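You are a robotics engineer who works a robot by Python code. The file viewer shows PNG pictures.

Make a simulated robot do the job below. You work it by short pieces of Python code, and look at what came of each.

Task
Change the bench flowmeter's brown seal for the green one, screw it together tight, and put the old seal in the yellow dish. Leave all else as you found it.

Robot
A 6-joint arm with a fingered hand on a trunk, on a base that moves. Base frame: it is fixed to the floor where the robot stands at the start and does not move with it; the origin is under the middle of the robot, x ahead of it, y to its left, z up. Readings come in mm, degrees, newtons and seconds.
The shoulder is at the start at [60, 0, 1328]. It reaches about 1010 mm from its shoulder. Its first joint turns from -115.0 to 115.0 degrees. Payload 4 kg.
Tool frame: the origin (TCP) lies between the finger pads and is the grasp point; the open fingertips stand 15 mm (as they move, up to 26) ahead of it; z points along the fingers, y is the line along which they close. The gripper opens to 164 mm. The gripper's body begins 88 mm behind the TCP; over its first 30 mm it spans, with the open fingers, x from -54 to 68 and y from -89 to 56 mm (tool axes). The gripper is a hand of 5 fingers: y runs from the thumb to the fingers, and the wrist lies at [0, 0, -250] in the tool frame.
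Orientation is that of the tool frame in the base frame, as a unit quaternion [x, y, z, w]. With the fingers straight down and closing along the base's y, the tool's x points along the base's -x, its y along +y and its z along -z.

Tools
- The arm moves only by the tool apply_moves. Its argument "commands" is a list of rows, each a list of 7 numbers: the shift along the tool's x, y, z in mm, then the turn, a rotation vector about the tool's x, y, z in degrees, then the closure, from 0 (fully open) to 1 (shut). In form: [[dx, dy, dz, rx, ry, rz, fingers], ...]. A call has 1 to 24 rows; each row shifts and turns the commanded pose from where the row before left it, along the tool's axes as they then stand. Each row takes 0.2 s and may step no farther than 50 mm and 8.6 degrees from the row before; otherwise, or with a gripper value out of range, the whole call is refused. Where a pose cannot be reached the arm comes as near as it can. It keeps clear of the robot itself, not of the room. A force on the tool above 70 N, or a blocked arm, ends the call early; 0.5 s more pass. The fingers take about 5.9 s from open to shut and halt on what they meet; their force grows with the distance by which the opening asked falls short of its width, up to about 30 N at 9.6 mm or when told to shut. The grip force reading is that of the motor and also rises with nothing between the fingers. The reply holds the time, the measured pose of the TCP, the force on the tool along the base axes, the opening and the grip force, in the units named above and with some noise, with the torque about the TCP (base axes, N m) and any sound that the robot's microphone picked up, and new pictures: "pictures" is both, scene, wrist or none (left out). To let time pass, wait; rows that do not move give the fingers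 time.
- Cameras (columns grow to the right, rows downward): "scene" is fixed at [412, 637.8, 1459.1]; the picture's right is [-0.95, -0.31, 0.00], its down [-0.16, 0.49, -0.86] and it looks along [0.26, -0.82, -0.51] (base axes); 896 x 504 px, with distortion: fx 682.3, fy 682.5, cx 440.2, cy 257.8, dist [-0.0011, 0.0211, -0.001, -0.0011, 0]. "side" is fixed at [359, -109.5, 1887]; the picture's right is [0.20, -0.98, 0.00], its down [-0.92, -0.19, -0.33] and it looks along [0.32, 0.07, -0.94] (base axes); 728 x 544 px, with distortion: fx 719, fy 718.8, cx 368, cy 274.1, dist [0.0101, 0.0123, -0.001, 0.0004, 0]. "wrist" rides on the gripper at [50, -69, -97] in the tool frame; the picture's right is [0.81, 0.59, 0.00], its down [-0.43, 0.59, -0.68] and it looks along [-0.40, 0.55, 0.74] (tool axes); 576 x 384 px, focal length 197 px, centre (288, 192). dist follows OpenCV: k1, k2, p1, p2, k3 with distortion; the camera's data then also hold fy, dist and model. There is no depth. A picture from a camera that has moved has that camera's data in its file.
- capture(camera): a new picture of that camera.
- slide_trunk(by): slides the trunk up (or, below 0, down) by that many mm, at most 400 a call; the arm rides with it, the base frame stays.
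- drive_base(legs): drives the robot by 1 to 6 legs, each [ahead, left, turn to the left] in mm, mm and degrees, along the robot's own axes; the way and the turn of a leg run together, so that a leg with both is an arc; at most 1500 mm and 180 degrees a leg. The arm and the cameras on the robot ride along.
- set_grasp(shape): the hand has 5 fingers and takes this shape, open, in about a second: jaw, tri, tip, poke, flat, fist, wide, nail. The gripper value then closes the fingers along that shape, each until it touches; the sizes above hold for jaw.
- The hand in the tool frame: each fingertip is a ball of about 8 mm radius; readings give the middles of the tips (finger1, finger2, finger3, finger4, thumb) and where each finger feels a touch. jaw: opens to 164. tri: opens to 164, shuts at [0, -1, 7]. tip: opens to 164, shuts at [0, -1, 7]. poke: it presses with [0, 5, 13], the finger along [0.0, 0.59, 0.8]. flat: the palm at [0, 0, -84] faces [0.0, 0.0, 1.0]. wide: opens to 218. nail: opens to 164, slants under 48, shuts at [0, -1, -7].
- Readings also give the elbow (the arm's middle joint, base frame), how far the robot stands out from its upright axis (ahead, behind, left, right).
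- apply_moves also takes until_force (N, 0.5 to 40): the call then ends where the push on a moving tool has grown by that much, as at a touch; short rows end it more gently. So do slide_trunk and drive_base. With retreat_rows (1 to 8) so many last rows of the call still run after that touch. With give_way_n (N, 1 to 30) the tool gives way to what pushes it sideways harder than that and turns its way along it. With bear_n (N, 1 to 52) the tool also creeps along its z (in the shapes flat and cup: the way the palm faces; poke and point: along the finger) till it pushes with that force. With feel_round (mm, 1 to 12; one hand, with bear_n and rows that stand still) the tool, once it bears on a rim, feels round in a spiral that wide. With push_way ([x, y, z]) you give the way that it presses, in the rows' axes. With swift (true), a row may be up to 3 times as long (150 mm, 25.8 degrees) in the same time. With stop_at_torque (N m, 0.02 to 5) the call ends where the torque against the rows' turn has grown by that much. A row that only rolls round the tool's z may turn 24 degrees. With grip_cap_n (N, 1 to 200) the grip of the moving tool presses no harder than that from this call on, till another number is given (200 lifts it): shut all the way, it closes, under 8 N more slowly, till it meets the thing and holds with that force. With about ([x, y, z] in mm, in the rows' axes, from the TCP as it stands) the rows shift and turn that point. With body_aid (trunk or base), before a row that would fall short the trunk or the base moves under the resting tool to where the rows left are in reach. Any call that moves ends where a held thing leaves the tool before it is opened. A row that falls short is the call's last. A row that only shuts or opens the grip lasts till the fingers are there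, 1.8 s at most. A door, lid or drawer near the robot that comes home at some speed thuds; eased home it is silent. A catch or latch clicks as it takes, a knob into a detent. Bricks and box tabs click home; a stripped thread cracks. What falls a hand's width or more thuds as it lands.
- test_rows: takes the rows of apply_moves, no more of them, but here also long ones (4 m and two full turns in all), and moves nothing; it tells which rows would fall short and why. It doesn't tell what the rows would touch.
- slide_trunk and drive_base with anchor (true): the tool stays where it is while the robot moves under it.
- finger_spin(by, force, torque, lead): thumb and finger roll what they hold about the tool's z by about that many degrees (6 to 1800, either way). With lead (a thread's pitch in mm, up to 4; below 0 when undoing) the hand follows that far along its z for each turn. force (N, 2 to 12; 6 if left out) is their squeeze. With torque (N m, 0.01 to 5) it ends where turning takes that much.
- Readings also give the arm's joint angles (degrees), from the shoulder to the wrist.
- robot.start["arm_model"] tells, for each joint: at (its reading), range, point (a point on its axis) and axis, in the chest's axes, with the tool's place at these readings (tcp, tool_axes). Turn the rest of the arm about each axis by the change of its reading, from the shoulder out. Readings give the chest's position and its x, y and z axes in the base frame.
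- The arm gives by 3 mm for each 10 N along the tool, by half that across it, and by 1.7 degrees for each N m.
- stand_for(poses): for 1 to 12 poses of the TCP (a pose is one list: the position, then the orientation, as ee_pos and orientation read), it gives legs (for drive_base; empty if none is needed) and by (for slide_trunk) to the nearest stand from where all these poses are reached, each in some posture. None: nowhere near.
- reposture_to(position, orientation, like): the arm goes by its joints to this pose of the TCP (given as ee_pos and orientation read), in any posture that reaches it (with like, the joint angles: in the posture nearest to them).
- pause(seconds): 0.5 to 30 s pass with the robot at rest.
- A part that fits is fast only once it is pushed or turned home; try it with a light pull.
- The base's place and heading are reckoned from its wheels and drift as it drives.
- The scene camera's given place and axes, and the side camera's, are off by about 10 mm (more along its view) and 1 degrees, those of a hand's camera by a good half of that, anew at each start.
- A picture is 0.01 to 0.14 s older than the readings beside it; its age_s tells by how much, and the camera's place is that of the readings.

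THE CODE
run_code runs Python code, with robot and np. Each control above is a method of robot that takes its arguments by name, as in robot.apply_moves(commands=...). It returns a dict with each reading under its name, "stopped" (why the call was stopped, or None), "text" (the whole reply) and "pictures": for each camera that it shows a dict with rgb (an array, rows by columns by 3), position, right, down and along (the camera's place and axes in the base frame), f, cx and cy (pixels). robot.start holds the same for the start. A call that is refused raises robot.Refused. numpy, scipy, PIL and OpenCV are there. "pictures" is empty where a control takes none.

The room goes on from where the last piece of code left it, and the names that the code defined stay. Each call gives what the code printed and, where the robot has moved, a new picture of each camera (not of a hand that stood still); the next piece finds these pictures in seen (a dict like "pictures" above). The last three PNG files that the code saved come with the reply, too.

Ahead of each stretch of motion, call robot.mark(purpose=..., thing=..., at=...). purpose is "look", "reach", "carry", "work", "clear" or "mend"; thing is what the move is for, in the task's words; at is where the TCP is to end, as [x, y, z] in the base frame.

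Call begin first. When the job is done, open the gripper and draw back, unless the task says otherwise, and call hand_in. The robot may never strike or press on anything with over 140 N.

Request:
begin()

```text
The code runs in /workdir/runs/start0.
t: 0.0
ee_pos: [282.0, -391.4, 1137.8]
orientation: [-0.001, 1.0, 0.0, 0.0]
wrist_force: [0.2, 0.4, -0.5]
torque: [-0.03, -0.02, 0.02]
finger_gap: 164.1
grasp_force: 0.1
shape: jaw
fingertips: [[84.1, -27.5, 6.8], [52.8, 73.2, 7.8], [-52.4, 72.7, 6.9], [-84.9, -28.3, 7.2], [-0.5, -89.4, 6.7]]
joint angles: [60.4, 17.1, 0.0, 119.2, 0.0, 43.7, -150.4]
elbow: [130.0, -120.8, 1654.0]
trunk travel left (down, up): [-856.0, 134.0]
robot x, y, heading: [0.3, 1.4, 0.1]
stands out: [378.0, 308.0, 308.0, 489.0]
chest position: [-0.5, 0.0, 1328.4]
chest axes: [[1.0, 0.0, -0.0004], [0.0, 1.0, 0.0005], [0.0004, -0.0005, 1.0]]
at 0 s; pictures: scene, wrist, side
```

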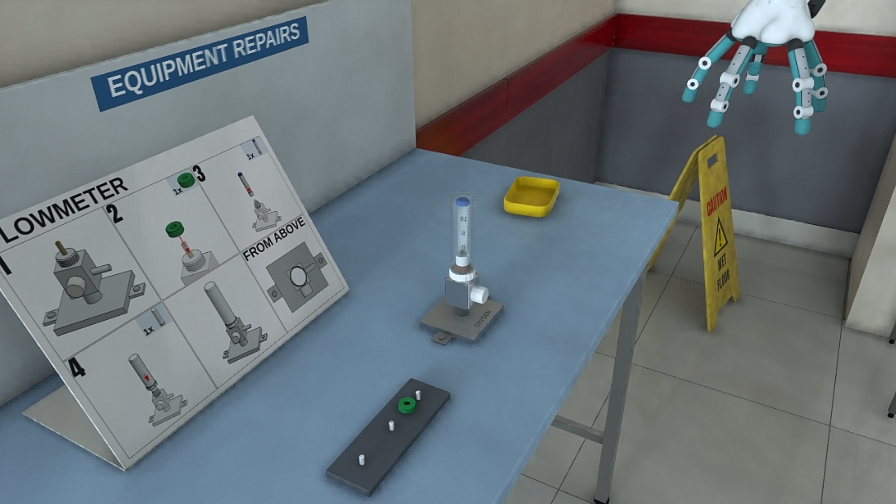

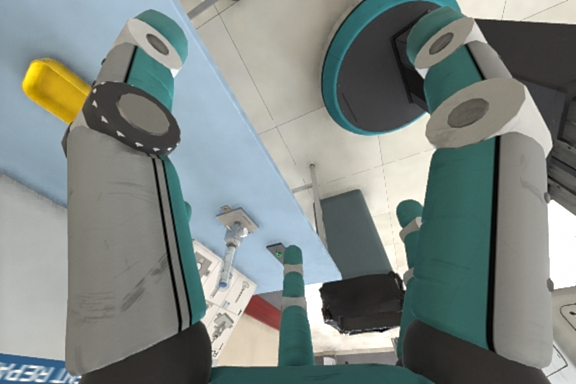

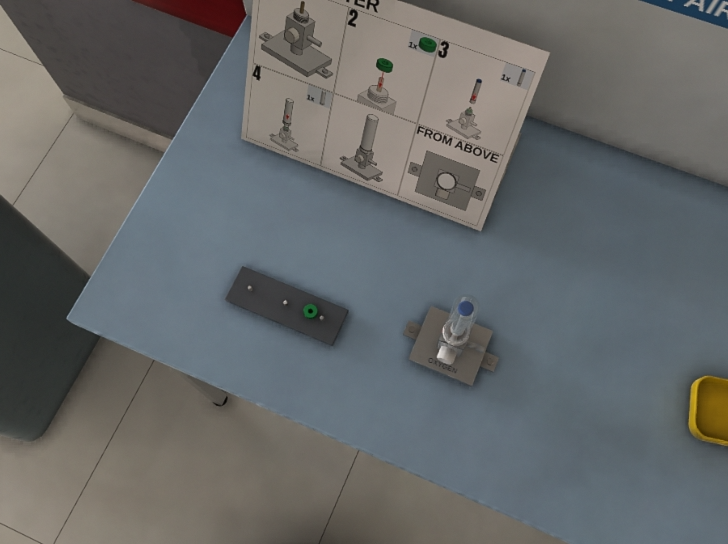

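```python
from PIL import Image
import cv2, json
print(robot.start.keys())
for k,v in robot.start.items():
    if k not in('pictures','text'): print(k,v)
P=robot.start['pictures']
for k,v in P.items():
    print(k,{a:b for a,b in v.items() if a!='rgb'})
def crop(img,box,s,name):
    im=Image.fromarray(np.asarray(img).astype(np.uint8)).crop(box)
    im=im.resize((int(im.width*s),int(im.height*s)),Image.BICUBIC); im.save(name)
crop(P['scene']['rgb'],(0,100,360,480),3,'a.png')
crop(P['scene']['rgb'],(400,180,530,360),6,'b.png')
crop(P['side']['rgb'],(390,280,520,400),8,'c.png')
```

```text
dict_keys(['stopped', 'text', 't', 'ee_pos', 'orientation', 'wrist_force', 'torque', 'finger_gap', 'grasp_force', 'shape', 'fingertips', 'joint angles', 'elbow', 'trunk travel left (down, up)', 'robot x, y, heading', 'stands out', 'chest position', 'chest axes', 'pictures', 'arm_model'])
stopped None
t 0.0
ee_pos [282.0, -391.4, 1137.8]
orientation [-0.001, 1.0, 0.0, 0.0]
wrist_force [0.2, 0.4, -0.5]
torque [-0.03, -0.02, 0.02]
finger_gap 164.1
grasp_force 0.1
shape jaw
fingertips [[84.1, -27.5, 6.8], [52.8, 73.2, 7.8], [-52.4, 72.7, 6.9], [-84.9, -28.3, 7.2], [-0.5, -89.4, 6.7]]
joint angles [60.4, 17.1, 0.0, 119.2, 0.0, 43.7, -150.4]
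elbow [130.0, -120.8, 1654.0]
trunk travel left (down, up) [-856.0, 134.0]
robot x, y, heading [0.3, 1.4, 0.1]
stands out [378.0, 308.0, 308.0, 489.0]
chest position [-0.5, 0.0, 1328.4]
chest axes [[1.0, 0.0, -0.0004], [0.0, 1.0, 0.0005], [0.0004, -0.0005, 1.0]]
arm_model {'at': [60.45, 17.05, 0.0, 119.23, -0.01, 43.71, -150.44], 'range': [[-112.0, 112.0], [-18.0, 155.0], [0.0, 0.0], [2.0, 147.0], [-164.0, 164.0], [-81.0, 81.0], [-172.0, 172.0]], 'point': [[59.5, 0.7, -99.6], [59.4, 0.7, 0.4], [74.7, -26.2, 101.6], [128.7, -121.5, 326.3], [186.7, -223.8, 259.8], [280.5, -389.2, 61.2], [280.5, -389.2, -8.8]], 'axis': [[0.0004, -0.0005, -1.0], [0.8699, 0.4932, 0.0001], [0.0, 0.0, 0.0], [0.8699, 0.4932, 0.0001], [0.3411, -0.6015, -0.7224], [0.8699, 0.4933, 0.0], [0.0003, -0.0006, -1.0]], 'slides': [False, False, False, False, False, False, False], 'tcp': [280.6, -389.3, -188.8], 'tool_axes': [[-1.0, 0.0, -0.0003], [0.0, 1.0, -0.0006], [0.0003, -0.0006, -1.0]]}
scene {'position': array([ 412. ,  637.8, 1459.1]), 'right': array([-0.9519, -0.3064,  0.    ]), 'down': array([-0.1563,  0.4856, -0.8601]), 'along': array([ 0.2635, -0.8187, -0.5101]), 'f': 682.3, 'cx': 440.2, 'cy': 257.8, 'fy': 682.5, 'dist': array([-0.0011,  0.0211, -0.001 , -0.0011,  0.    ]), 'model': 'radial', 'age_s': 0.063}
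wrist {'position': array([ 231.8, -459.3, 1235.2]), 'right': array([-0.8087,  0.5882,  0.002 ]), 'down': array([0.4337, 0.5942, 0.6773]), 'along': array([ 0.3971,  0.5486, -0.7357]), 'f': 196.7, 'cx': 288.0, 'cy': 192.0, 'age_s': 0.022}
side {'position': array([ 359. , -109.5, 1887. ]), 'right': array([ 0.1985, -0.9801,  0.    ]), 'down': array([-0.9249, -0.1873, -0.331 ]), 'along': array([ 0.3244,  0.0657, -0.9436]), 'f': 719.0, 'cx': 368.0, 'cy': 274.1, 'fy': 718.8, 'dist': array([ 0.0101,  0.0123, -0.001 ,  0.0004,  0.    ]), 'model': 'radial', 'age_s': 0.037}
at 0 s; pictures: a.png, b.png, c.png
```

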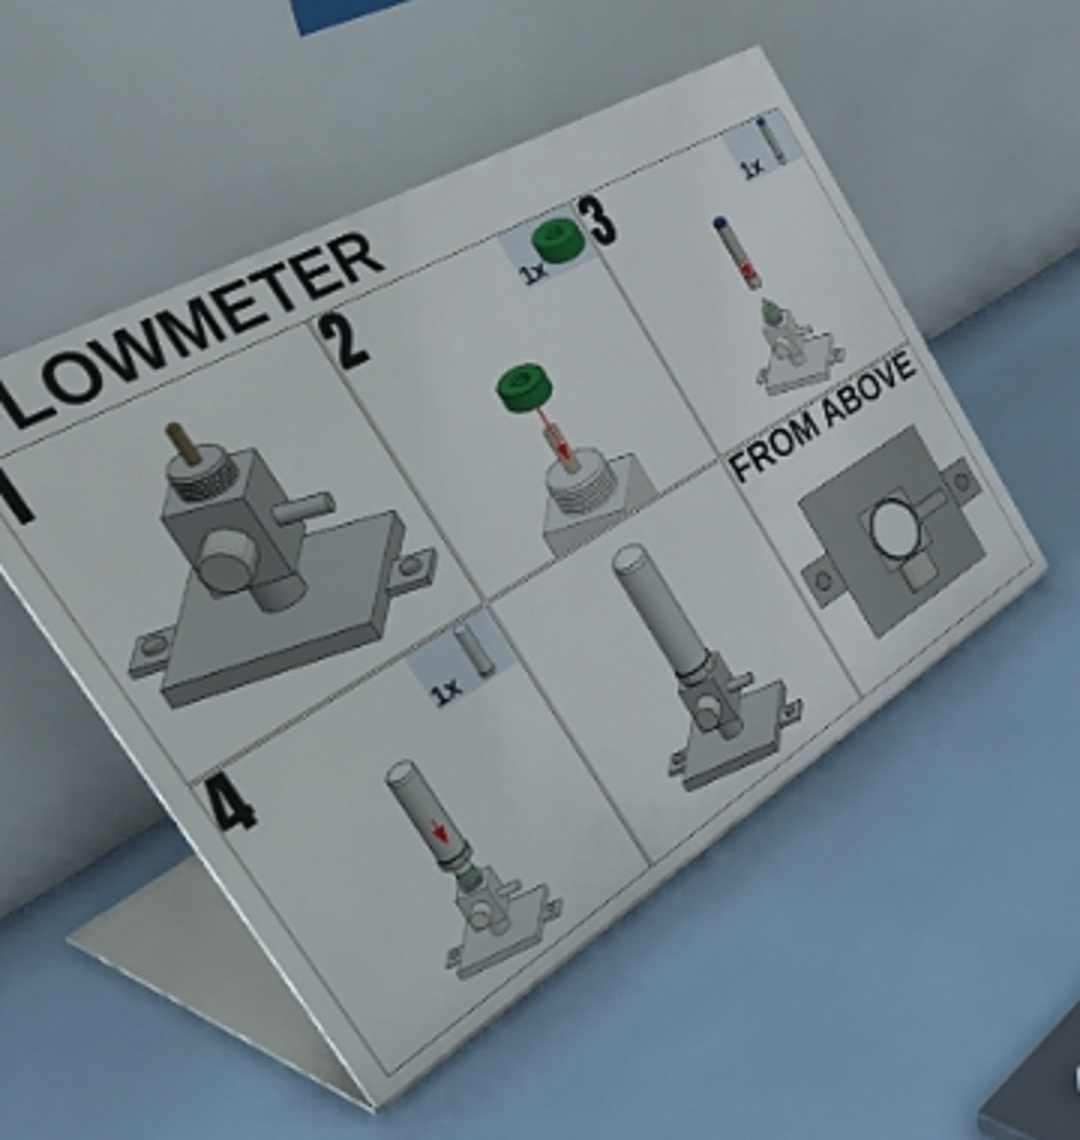

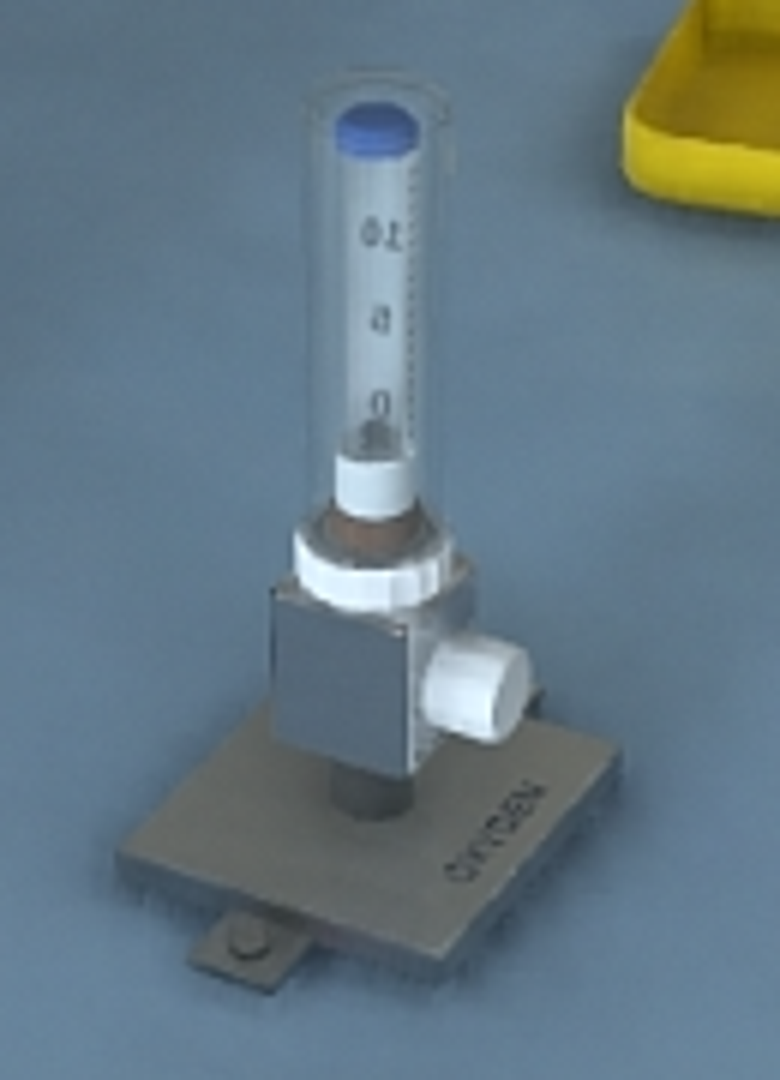

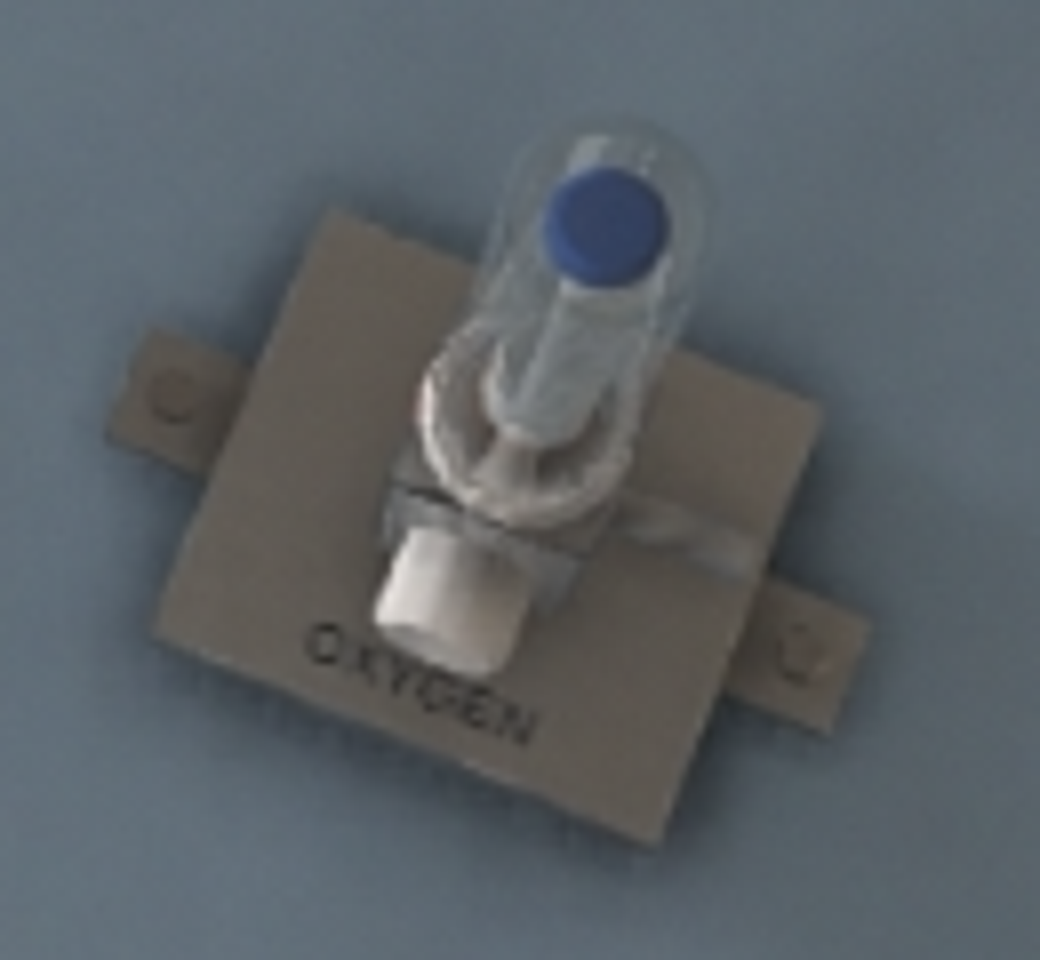

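```python
def avg(cam,n=8):
    ims=[];d=None
    for i in range(n):
        r=robot.capture(camera=cam); d=r['pictures'][cam]; ims.append(d['rgb'].astype(float))
    d=dict(d); d['rgb']=np.mean(ims,0); return d
S0=avg('scene',12); D0=avg('side',12)
crop(S0['rgb'],(315,365,465,504),7,'a.png')
crop(D0['rgb'],(215,255,365,355),7,'b.png')
crop(D0['rgb'],(235,0,555,240),4,'c.png')
print(S0['position'],D0['position'])
```

```text
[ 412.   637.8 1459.1] [ 359.  -109.5 1887. ]
at 0 s; pictures: a.png, b.png, c.png
```

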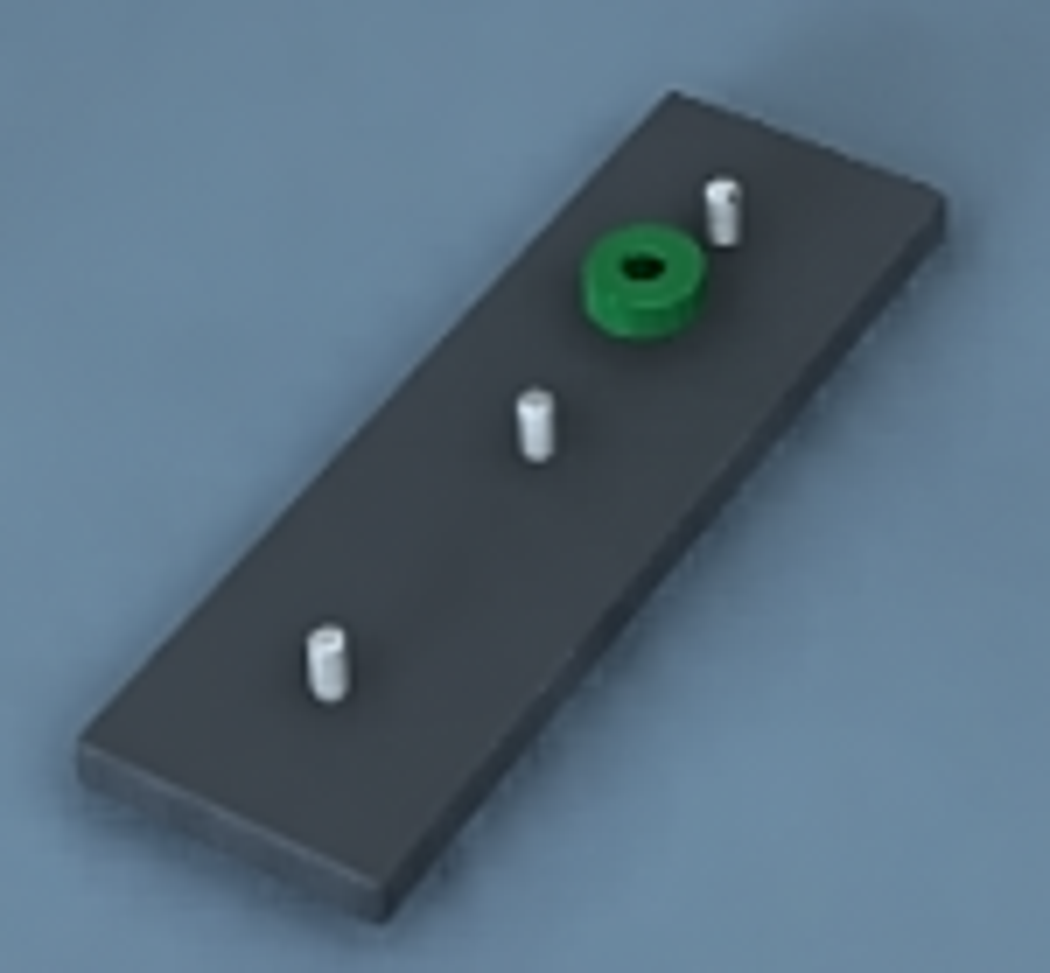

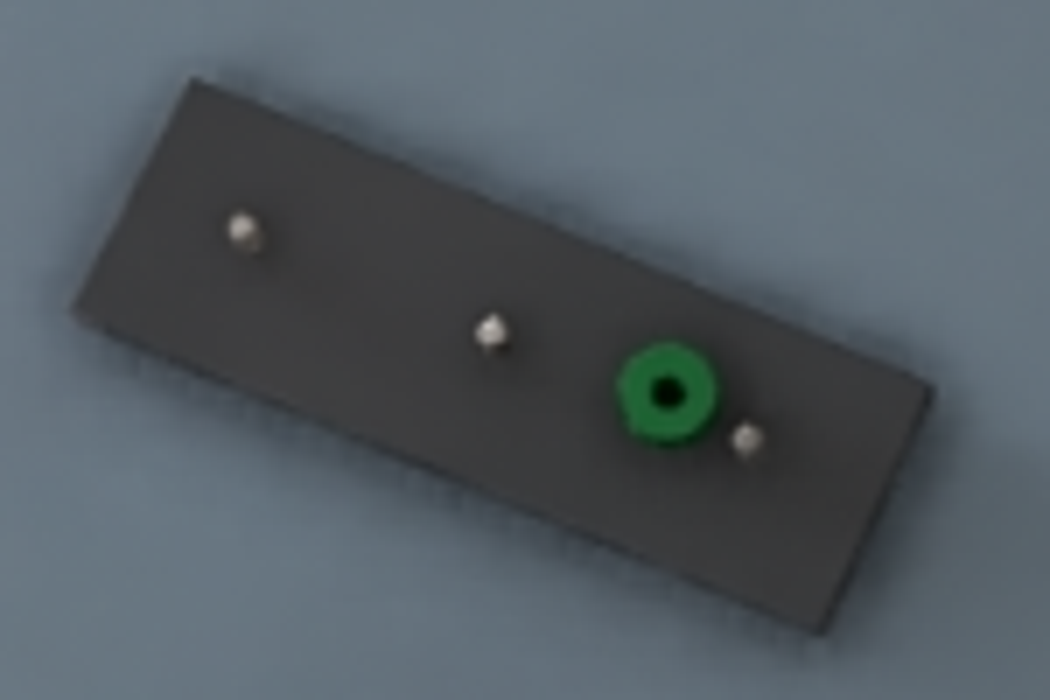

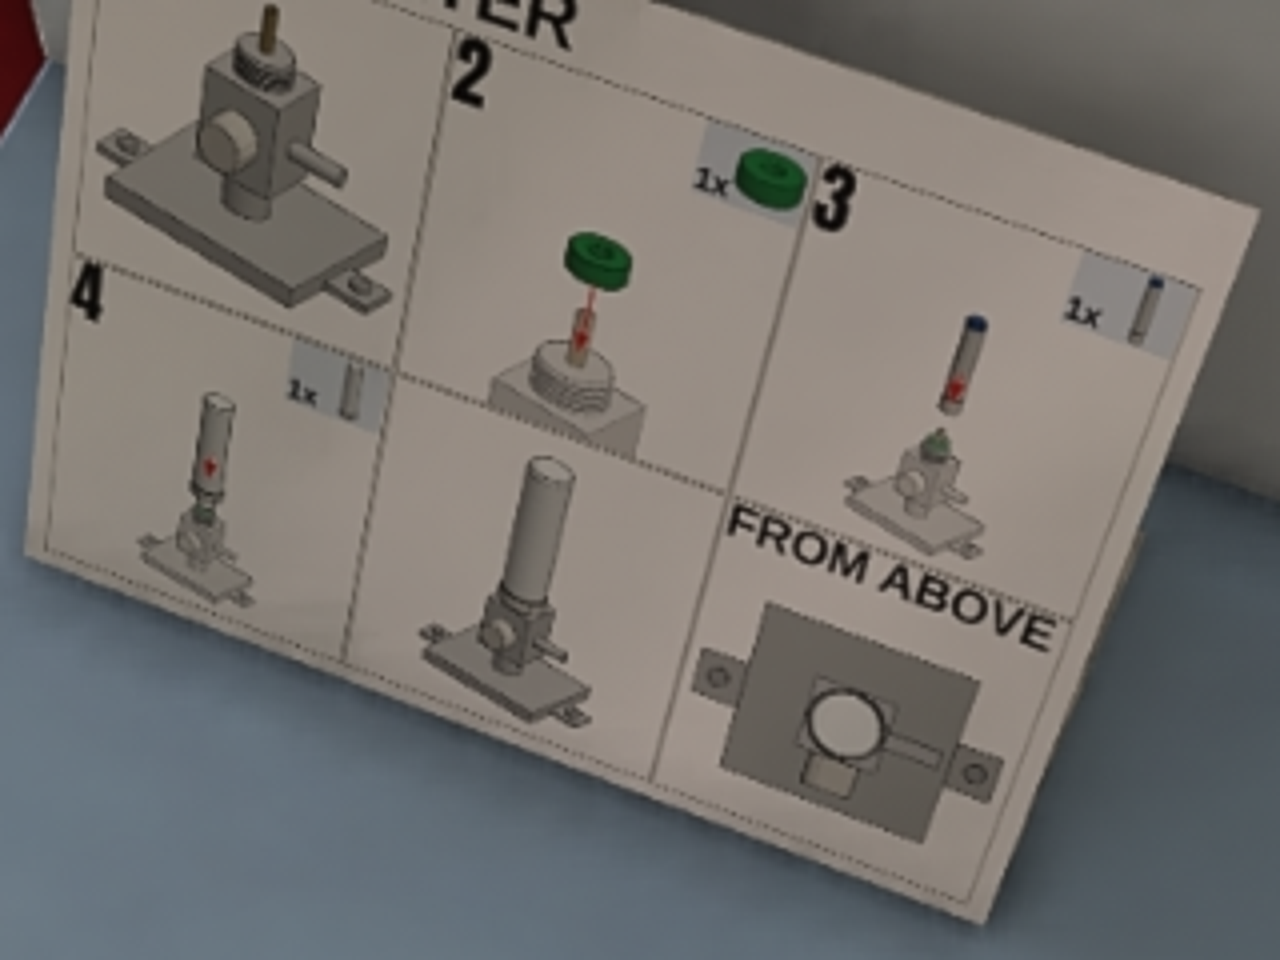

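```python
from scipy.spatial.transform import Rotation as Rot
from scipy.optimize import least_squares
np.set_printoptions(precision=2,suppress=True,linewidth=160)
def cammodel(d):
    R=np.array([d['right'],d['down'],d['along']],float)
    U,_,Vt=np.linalg.svd(R); R=U@Vt
    return dict(p=np.array(d['position'],float),R=R,K=np.array([[d['f'],0,d['cx']],[0,d.get('fy',d['f']),d['cy']],[0,0,1.]]),dist=np.array(d.get('dist',np.zeros(5)),float))
def proj(c,X):
    X=np.atleast_2d(np.array(X,float)); Y=(X-c['p'])@c['R'].T
    uv,_=cv2.projectPoints(Y.reshape(-1,1,3),np.zeros(3),np.zeros(3),c['K'],c['dist']); return uv.reshape(-1,2).squeeze()
def ray(c,uv):
    n=cv2.undistortPoints(np.array(uv,float).reshape(1,1,2),c['K'],c['dist']).ravel()
    d=c['R'].T@np.array([n[0],n[1],1]); return d/np.linalg.norm(d)
def tri(obs):
    A=np.zeros((3,3));b=np.zeros(3)
    for c,uv in obs:
        d=ray(c,uv);M=np.eye(3)-np.outer(d,d);A+=M;b+=M@c['p']
    X=np.linalg.solve(A,b)
    return X,[proj(c,X)-np.array(uv) for c,uv in obs]
def onz(c,uv,z):
    d=ray(c,uv);return c['p']+d*(z-c['p'][2])/d[2]
cS=cammodel(S0);cD=cammodel(D0)
def un(box,s,p): return np.array([box[0]+p[0]/s-0.5,box[1]+p[1]/s-0.5])
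bS=(315,365);bD=(215,255)
pts={'pegA':(un(bS,7,(327,636)),un(bD,7,(242,227))),
'pegB':(un(bS,7,(535,398)),un(bD,7,(490,329))),
'pegC':(un(bS,7,(722,187)),un(bD,7,(746,436))),
'green':(un(bS,7,(643,266)),un(bD,7,(667,391))),
'r1':(un(bS,7,(78,742)),un(bD,7,(192,77))),
'r2':(un(bS,7,(385,886)),un(bD,7,(71,310))),
'r3':(un(bS,7,(945,195)),un(bD,7,(822,634))),
'r4':(un(bS,7,(672,90)),un(bD,7,(934,386))),
'blue':(un((400,180),6,(377,123)),un((390,280),8,(607,222))),
'p1':(un((400,180),6,(117,850)),un((390,280),8,(333,207))),
'p2':(un((400,180),6,(443,957)),un((390,280),8,(153,632))),
'p3':(un((400,180),6,(620,745)),un((390,280),8,(657,845))),
'screw':(un((400,180),6,(248,935)),un((390,280),8,(172,393))),
'card_bl':((125,470),(241,139)),
'card_br':((349,292),(481,231)),
'card_tr':((253,115),(550,52)),
}
for k,(a,b) in pts.items():
    X,e=tri([(cS,a),(cD,b)]);print(k,X,e)
crop(S0['rgb'],(660,0,860,150),6,'a.png')
crop(S0['rgb'],(430,180,500,320),8,'b.png')
crop(P['wrist']['rgb'],(0,0,576,384),2.5,'c.png')
```

```text
pegA [662.65 133.94 862.78] [array([5.52, 2.03]), array([ 0.31, -4.48])]
pegB [649.46  75.58 865.95] [array([4.78, 1.74]), array([ 0.35, -4.13])]
pegC [636.36  16.71 867.74] [array([4.26, 1.53]), array([ 0.37, -3.9 ])]
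green [644.32  35.99 863.08] [array([4.59, 1.65]), array([ 0.37, -4.12])]
r1 [697.73 156.62 850.04] [array([5.51, 2.05]), array([ 0.19, -4.36])]
r2 [639.67 168.1  849.91] [array([4.85, 1.78]), array([ 0.35, -3.77])]
r3 [600.87  -7.04 855.29] [array([4.36, 1.49]), array([ 0.49, -4.05])]
r4 [658.79 -18.65 855.71] [array([4.35, 1.57]), array([ 0.34, -4.11])]
blue [ 635.44 -174.99 1048.94] [array([4.42, 1.62]), array([ 0.35, -5.27])]
p1 [ 689.34 -139.44  857.73] [array([3.83, 1.41]), array([ 0.28, -4.05])]
p2 [ 601.55 -121.37  858.92] [array([3.25, 1.09]), array([ 0.39, -3.35])]
p3 [ 580.75 -216.9   862.09] [array([3.19, 1.01]), array([ 0.42, -3.58])]
screw [ 647.89 -116.49  857.73] [array([3.89, 1.37]), array([ 0.36, -4.02])]
card_bl [919.29 219.67 840.89] [array([8.5 , 3.09]), array([-0.79, -6.13])]
card_br [ 829.11 -195.42  845.65] [array([3.64, 1.51]), array([ 0.07, -4.05])]
card_tr [ 974.9  -221.16 1115.41] [array([5.76, 3.34]), array([-0.48, -7.7 ])]
at 0 s; pictures: a.png, b.png, c.png
```

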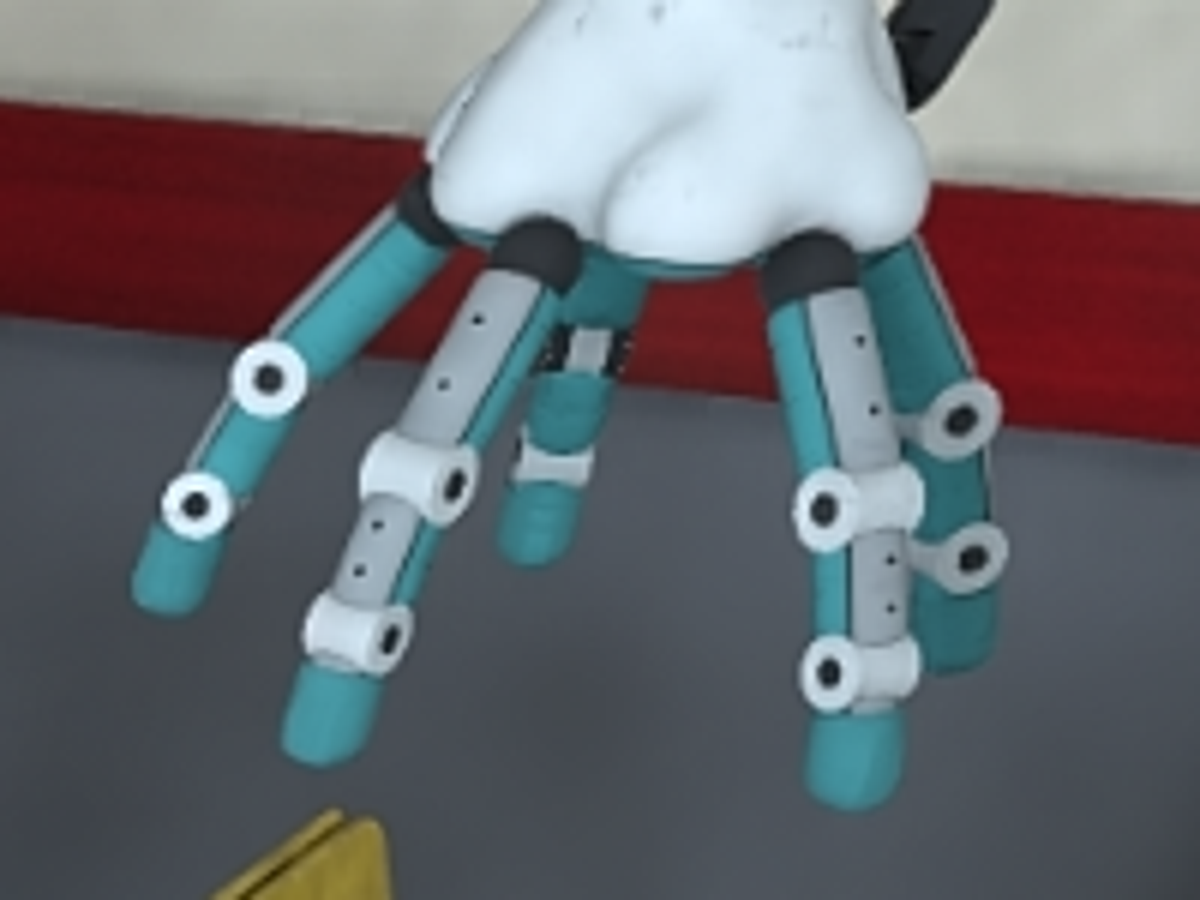

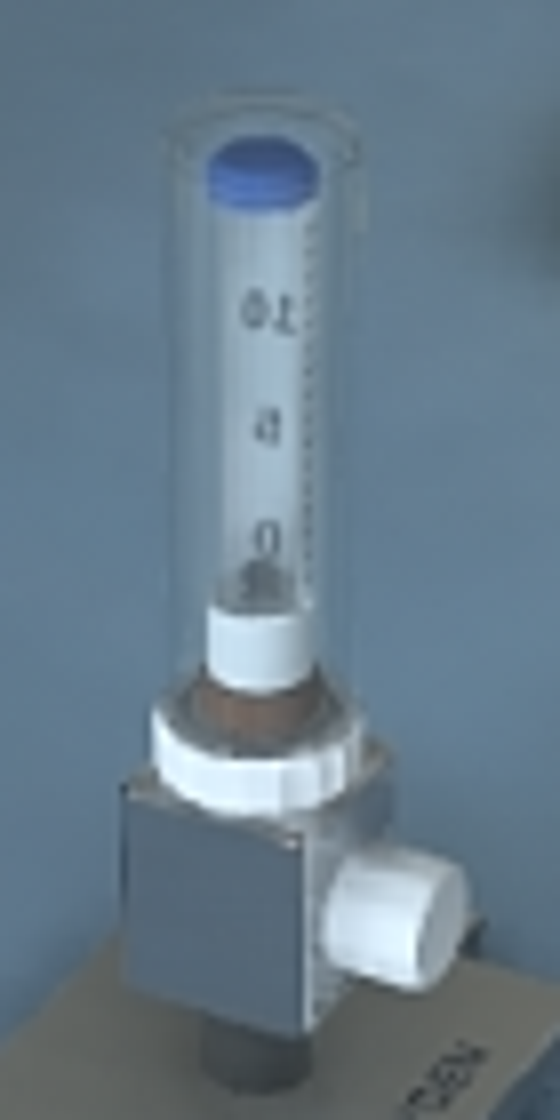

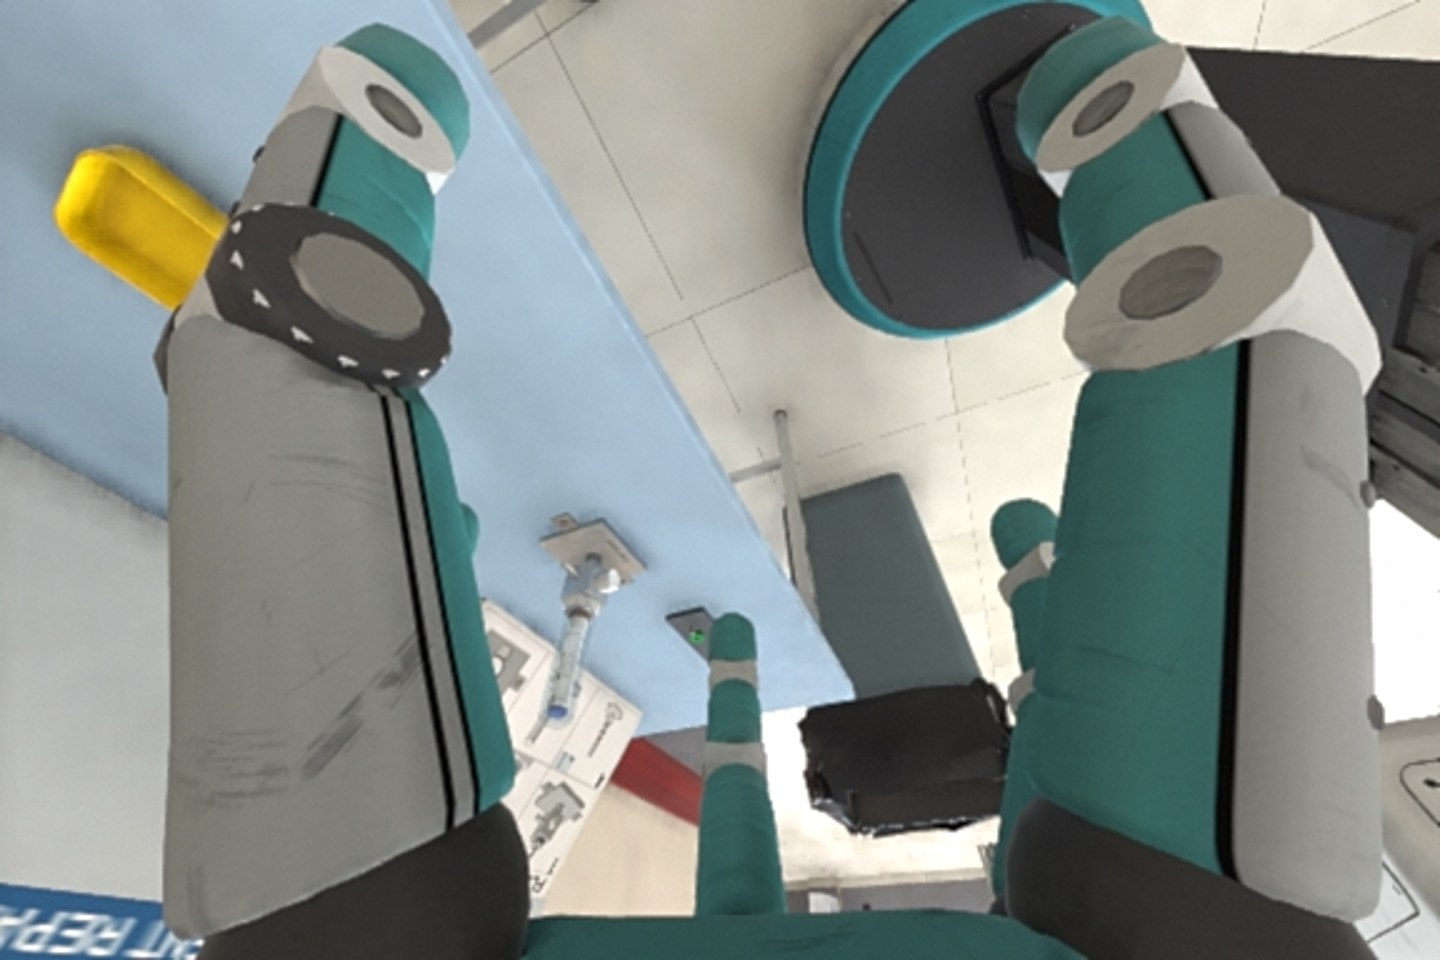

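```python
W0=avg('wrist',8)
crop(W0['rgb'],(200,190,310,300),9,'a.png')
crop(S0['rgb'],(490,165,580,230),10,'b.png')
crop(D0['rgb'],(660,360,728,460),9,'c.png')
r=robot.capture(camera='wrist'); print(r['text'])
```

```text
taken
at 0 s; pictures: a.png, b.png, c.png
```

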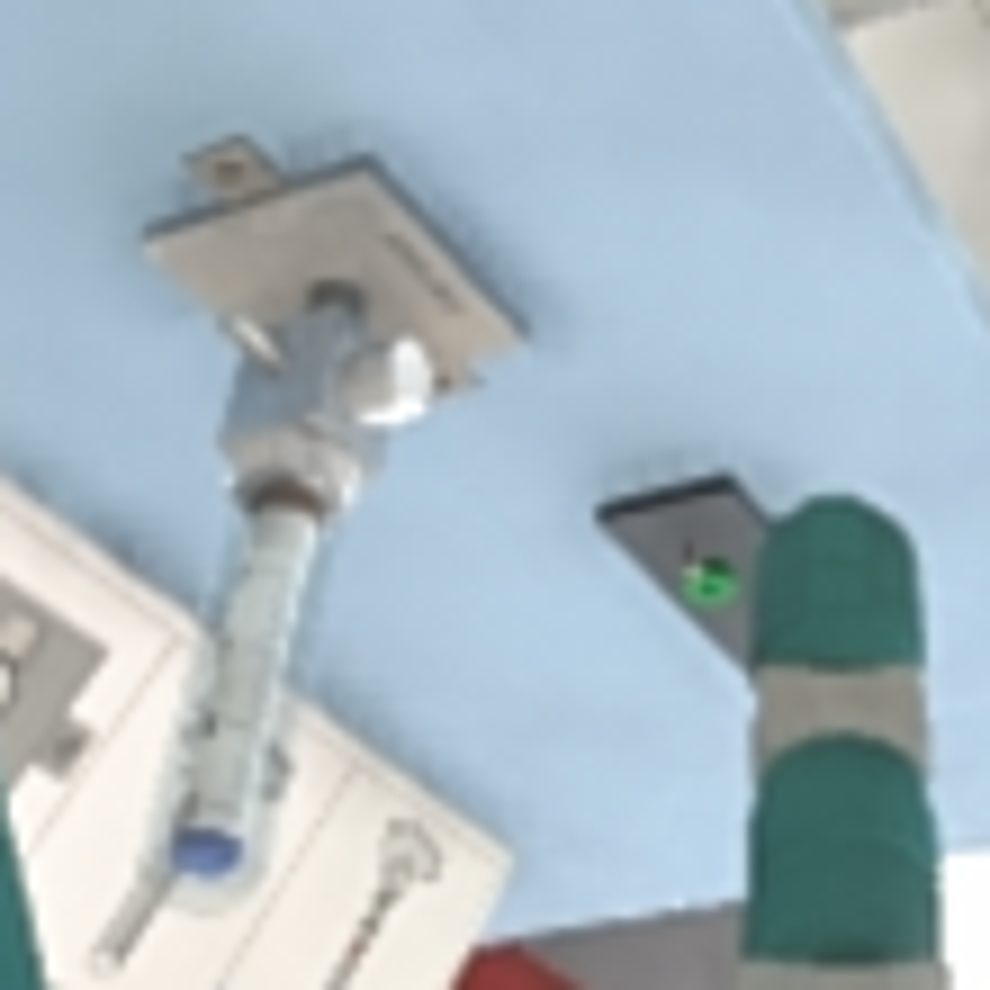

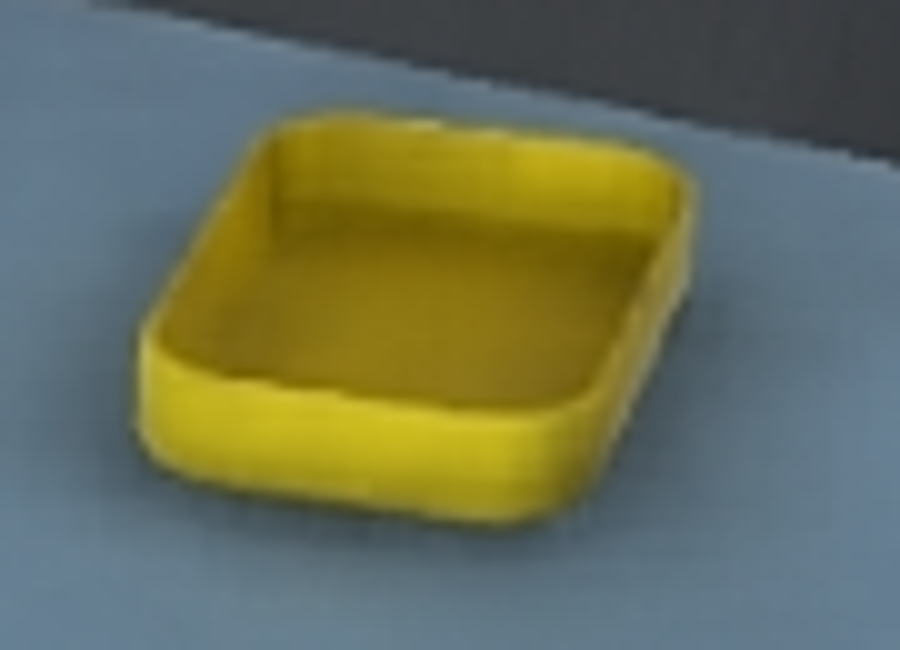

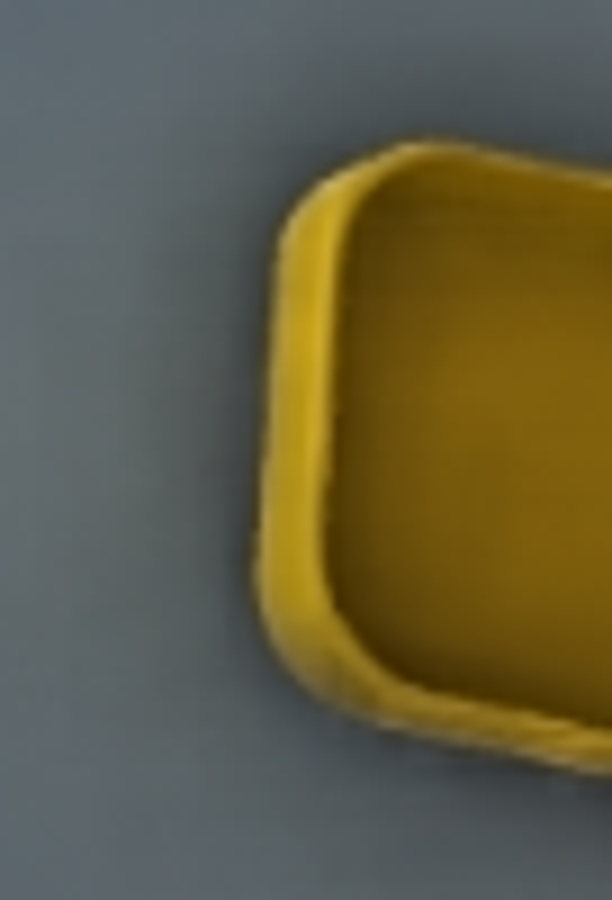

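```python
def avg(cam,n=8):
    ds=[robot.capture(camera=cam)['pictures'][cam] for i in range(n)]
    d=dict(ds[-1])
    for k in('rgb','position','right','down','along'): d[k]=np.mean([np.asarray(x[k],float) for x in ds],0)
    d['sd']=np.std([x['position'] for x in ds],0)
    return d
W0=avg('wrist',8); print(W0['position'],W0['sd'],r.keys())
def un(box,s,p): return np.array([box[0]+p[0]/s,box[1]+p[1]/s])
OBS=[] # (view,name,uv,sigma)
VIEWS={'S':('S',cS),'D':('D',cD),'W0':('W',cammodel(W0))}
for k,(a,b) in pts.items():
    s=1.0 if k.startswith('card') else 0.4
    OBS+= [('S',k,np.array(a)+.5,s),('D',k,np.array(b)+.5,s)]
OBS+=[('D','p4',un((390,280),8,(823,405)),.4),('D','screw2',un((390,280),8,(802,650)),.5)]
for k,p in dict(blue=(207,858),p4=(143,243),p3=(362,168),p2=(524,340),screw2=(230,172),r4=(602,521),r3=(728,487),green=(710,586),card_bl=(514,858)).items():
    OBS.append(('W0',k,un((200,190),9,p),.5))
KNOWN=[] # (view,X,uv,sigma)
def pose(r): return np.array(r['ee_pos'],float),Rot.from_quat(r['orientation'])
p0,R0=pose(robot.start)
tips=p0+R0.apply(robot.start['fingertips'])
print((proj(cS,tips)-[660,0])*6)
for X,p in zip(tips,[(955,635),(854,767),(324,727),(170,580),(534,533)]): KNOWN.append(('S',X,un((660,0),6,p),1.0))
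def corr(c,x):
    d=dict(c); d['p']=c['p']+c['R'].T@x[:3]; d['R']=Rot.from_rotvec(np.radians(x[3:6])).as_matrix()@c['R']; return d
SAMEZ=[['r1','r2','r3','r4'],['pegA','pegB','pegC'],['p1','p2','p3','p4'],['card_bl','card_br'],['screw','screw2']]
SAMEXY=[]
PRI=[] # (name,axis,val,sigma)
def BA(verbose=True):
    global CAM,PT,CX
    names=sorted({o[1] for o in OBS})
    X0=[]
    for n in names:
        ob=[(VIEWS[o[0]][1],o[2]) for o in OBS if o[1]==n]
        X0.append(tri(ob)[0] if len(ob)>1 else onz(*ob[0],900))
    ix={'S':0,'D':6,'W':12}
    def unpack(x):
        return {v:corr(c,x[ix[t]:ix[t]+6]) for v,(t,c) in VIEWS.items()},dict(zip(names,x[18:].reshape(-1,3)))
    def f(x):
        cams,pt=unpack(x);res=[x[:18]/np.array([8,8,14,.8,.8,.8]*2+[4,4,6,.5,.5,.5])]
        for v,n,uv,s in OBS: res.append((proj(cams[v],pt[n])-uv)/s)
        for v,X,uv,s in KNOWN: res.append((proj(cams[v],X)-uv)/s)
        for g in SAMEZ:
            z=np.array([pt[n][2] for n in g]);res.append((z-z.mean())/.2)
        for g in SAMEXY:
            z=np.array([pt[n][:2] for n in g]);res.append(((z-z.mean(0))/.2).ravel())
        for n,a,val,s in PRI: res.append([(pt[n][a]-val)/s])
        return np.concatenate(res)
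    s=least_squares(f,np.r_[np.zeros(18),np.ravel(X0)],loss='soft_l1',f_scale=2)
    CAM,PT=unpack(s.x);CX=s.x[:18].reshape(3,6)
    sd=np.sqrt(np.diag(np.linalg.pinv(s.jac.T@s.jac)))
    if verbose:
        print('cost',s.cost,len(s.fun)-len(s.x));print(CX);print(sd[:18].reshape(3,6))
        for i,n in enumerate(names): print(n,PT[n],sd[18+3*i:21+3*i])
        for v,n,uv,sg in OBS:
            e=proj(CAM[v],PT[n])-uv
            if np.abs(e).max()>2*sg: print('big',v,n,e)
        for v,X,uv,sg in KNOWN:
            e=proj(CAM[v],X)-uv
            if np.abs(e).max()>1.5*sg: print('bigK',v,X,e)
BA()
print('dish',onz(CAM['S'],un((490,165),10,(420,255)),PT['card_bl'][2]+25))
```

```text
[ 231.8 -459.3 1235.2] [0. 0. 0.] dict_keys(['stopped', 'text', 'taken', 'pictures'])
[[894.58 715.79]
 [800.22 852.53]
 [296.14 797.49]
 [150.87 648.49]
 [498.82 605.11]]
cost 16.117439564736834 57
[[ 7.99  6.08 25.37  0.05  0.38 -0.62]
 [-0.4  -0.07  6.83 -0.52  0.24 -0.15]
 [-2.68  0.16  3.66 -0.02  0.5  -0.08]]
[[5.51 4.43 7.88 0.26 0.29 0.27]
 [5.36 4.7  6.05 0.3  0.32 0.28]
 [3.18 3.5  4.02 0.28 0.35 0.33]]
blue [ 637.6  -170.38 1042.26] [3.14 4.26 2.53]
card_bl [915.82 217.99 849.32] [6.78 6.23 4.82]
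card_br [ 827.99 -188.85  849.29] [5.31 5.45 4.82]
card_tr [ 971.85 -218.92 1111.71] [6.05 5.4  3.93]
green [646.04  40.31 866.8 ] [3.97 4.77 3.75]
p1 [ 691.18 -133.49  858.24] [4.03 4.66 3.67]
p2 [ 605.04 -115.31  858.26] [3.38 4.44 3.66]
p3 [ 585.17 -210.67  858.3 ] [3.1  4.49 3.66]
p4 [ 671.25 -228.05  858.27] [3.8  4.74 3.67]
pegA [663.04 136.95 870.36] [4.33 5.12 3.7 ]
pegB [650.84  79.22 870.44] [4.09 4.89 3.69]
pegC [638.39  21.23 870.44] [3.86 4.7  3.69]
r1 [697.3  158.68 858.14] [4.68 5.3  3.8 ]
r2 [640.4  170.39 858.14] [4.3  5.23 3.8 ]
r3 [603.85  -1.74 858.13] [3.6  4.6  3.78]
r4 [660.58 -13.68 858.17] [3.98 4.71 3.79]
screw [ 650.63 -110.84  857.31] [3.73 4.57 3.78]
screw2 [ 625.19 -231.16  857.26] [3.45 4.64 3.79]
bigK S [ 197.96 -419.07 1131.  ] [-1.53  0.1 ]
dish [ 616.7  -582.05  874.32]
at 0 s; pictures: none, as the robot has not moved
```

```python
RD=Rot.from_quat([0,1,0,0])
def Rpsi(psi): return Rot.from_euler('z',psi,degrees=True)*RD
ST={'r':robot.start,'p':p0.copy(),'R':R0,'psi':0.0,'c':0.0}
LOG=[]
def cl(gap): return float(np.clip(1-gap/164.,0,1))
def show(r):
    print(r['text'])
def upd(r,quiet=False):
    ST['r']=r;LOG.append(r)
    if not quiet: show(r)
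    return r
def rows_from(poses,cs,p=None,R=None):
    p=ST['p'] if p is None else p;R=ST['R'] if R is None else R;rows=[]
    if np.isscalar(cs): cs=[cs]*len(poses)
    for (q,Q),c in zip(poses,cs):
        rows.append([*map(float,R.inv().apply(np.array(q)-p)),*map(float,np.degrees((R.inv()*Q).as_rotvec())),float(c)]);p,R=np.array(q,float),Q
    return rows
def run(poses,cs,quiet=False,**kw):
    rows=rows_from(poses,cs)
    r=robot.apply_moves(commands=rows,**kw)
    ST['c']=rows[-1][6]
    if r['stopped'] or any(k in kw for k in('bear_n','give_way_n')): ST['p'],ST['R']=pose(r)
    else: ST['p'],ST['R']=np.array(poses[-1][0],float),poses[-1][1]
    return upd(r,quiet)
def prof(n,k=2):
    w=np.minimum(np.minimum(np.arange(1,n+1),np.arange(n,0,-1))/(k+0.),1);return np.cumsum(w)/w.sum()
def line(q,psi0,psi1,n,k=2):
    p=ST['p'];return [(p+(np.array(q)-p)*s,Rpsi(psi0+(psi1-psi0)*s)) for s in prof(n,k)]
ps=line([637.6,-170.4,1100],0,-195,24)
print(robot.test_rows(commands=rows_from(ps,cl(80)))['text'])
robot.mark(purpose='reach',thing="flowmeter's clear cover",at=[637.6,-170.4,1100])
r=run(ps,cl(80))
```

```text
every row is in reach
fingertips at the last pose, as now bent (base frame): [[726.0, -165.0, 1095.0], [669.0, -254.0, 1095.0], [567.0, -226.0, 1095.0], [562.0, -121.0, 1095.0], [661.0, -83.0, 1095.0]]
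t: 5.8
ee_pos: [638.6, -171.4, 1101.4]
orientation: [0.992, -0.129, -0.002, -0.001]
wrist_force: [0.7, 0.6, -0.1]
torque: [0.0, -0.01, 0.03]
finger_gap: 78.9
grasp_force: 0.1
shape: jaw
fingertips: [[46.3, -15.1, 7.2], [28.3, 37.6, 7.2], [-28.2, 38.8, 7.6], [-46.3, -15.5, 6.8], [1.3, -48.7, 7.8]]
joint angles: [16.6, 40.6, 0.0, 87.5, 0.1, 52.1, 88.2]
elbow: [307.6, -73.1, 1568.2]
joints allow a turn about the tool's z of: [80.0, -260.0]
trunk travel left (down, up): [-856.0, 134.0]
robot x, y, heading: [0.3, 1.4, 0.1]
stands out: [731.0, 308.0, 308.0, 308.0]
chest position: [1.8, 0.5, 1327.3]
chest axes: [[1.0, 0.0, -0.0019], [0.0, 1.0, -0.0002], [0.0019, 0.0002, 1.0]]
at 6 s; pictures: scene, wrist, side
```

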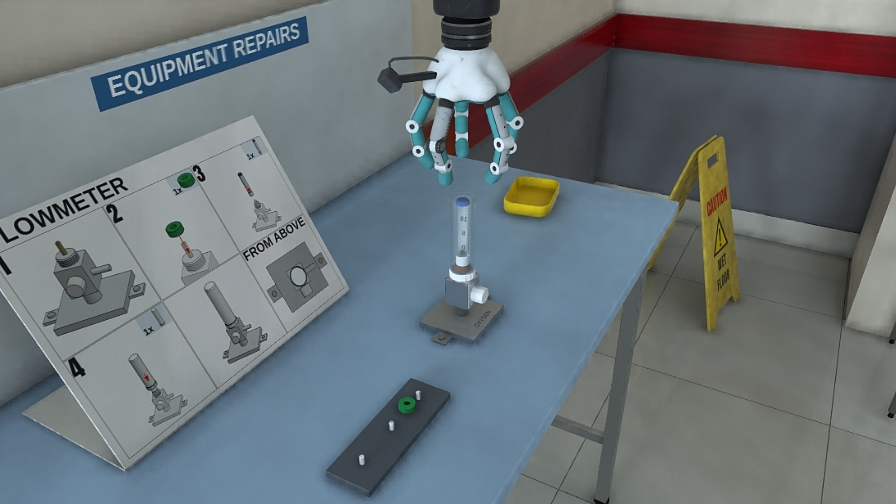

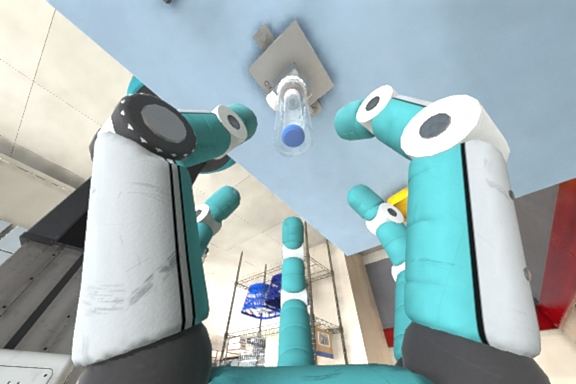

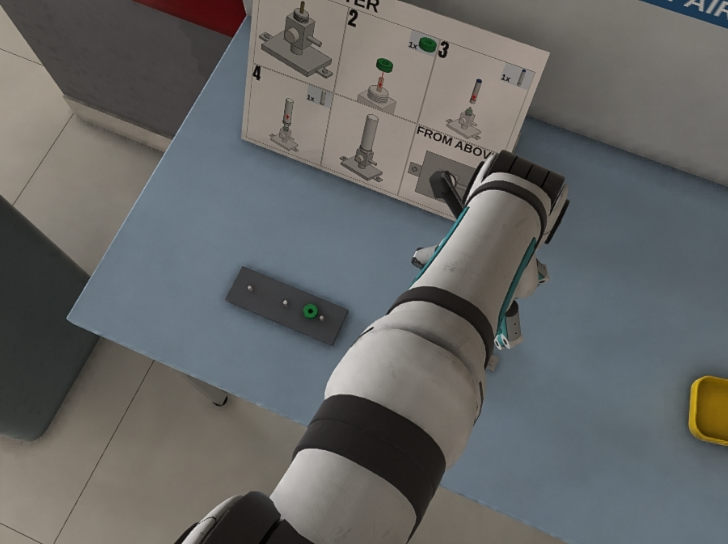

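```python
W1=avg('wrist',8);S1=avg('scene',8);r1=r
print({k:v for k,v in W1.items() if k!='rgb'})
VIEWS['W1']=('W',cammodel(W1))
def grid(img,box,s,name,marks=None,gamma=1.0):
    a=np.asarray(img,float)[box[1]:box[3],box[0]:box[2]]
    a=255*(a/255)**gamma
    a=np.clip(cv2.resize(a,None,fx=s,fy=s,interpolation=cv2.INTER_CUBIC),0,255).astype(np.uint8).copy()
    if marks is not None:
        for m in np.atleast_2d(marks):
            u,v=(np.array(m)-box[:2])*s
            if abs(u)<1e4 and abs(v)<1e4: cv2.circle(a,(int(round(u)),int(round(v))),2,(255,0,0),-1)
    Image.fromarray(a).save(name)
grid(W1['rgb'],(235,10,345,165),7,'a.png')
p1_,R1_=pose(r1);tips1=p1_+R1_.apply(r1['fingertips'])
grid(S1['rgb'],(400,110,530,230),8,'b.png',proj(CAM['S'],tips1))
grid(W1['rgb'],(170,80,410,260),5,'c.png',proj(corr(VIEWS['W1'][1],CX[2]),tips1))
print((proj(CAM['S'],tips1)-[400,110])*8)
print((proj(corr(VIEWS['W1'][1],CX[2]),tips1)-[170,80])*5)
for rr,W in((robot.start,W0),(r1,W1)):
    p,R=pose(rr);c=cammodel(W);print(R.inv().apply(c['p']-p),np.round(c['R']@R.as_matrix(),4).tolist())
```

```text
{'position': array([ 704.9, -117. , 1197.8]), 'right': array([ 0.63, -0.78, -0.01]), 'down': array([-0.57, -0.47,  0.68]), 'along': array([-0.53, -0.43, -0.73]), 'f': 196.7, 'cx': 288.0, 'cy': 192.0, 'age_s': 0.049, 'sd': array([0., 0., 0.])}
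[[209.35 404.27]
 [470.75 321.65]
 [768.16 386.58]
 [702.96 519.49]
 [330.5  536.51]]
[[903.   213.52]
 [941.22 578.47]
 [620.61 725.85]
 [298.25 585.72]
 [370.96 207.11]]
[ 50.34 -67.8  -97.4 ] [[0.8076, 0.5898, -0.002], [-0.435, 0.5933, -0.6773], [-0.3983, 0.5478, 0.7357]]
[ 49.77 -69.69 -96.51] [[0.8083, 0.5887, 0.0011], [-0.4322, 0.5947, -0.6779], [-0.3997, 0.5475, 0.7352]]
at 6 s; pictures: a.png, b.png, c.png
```

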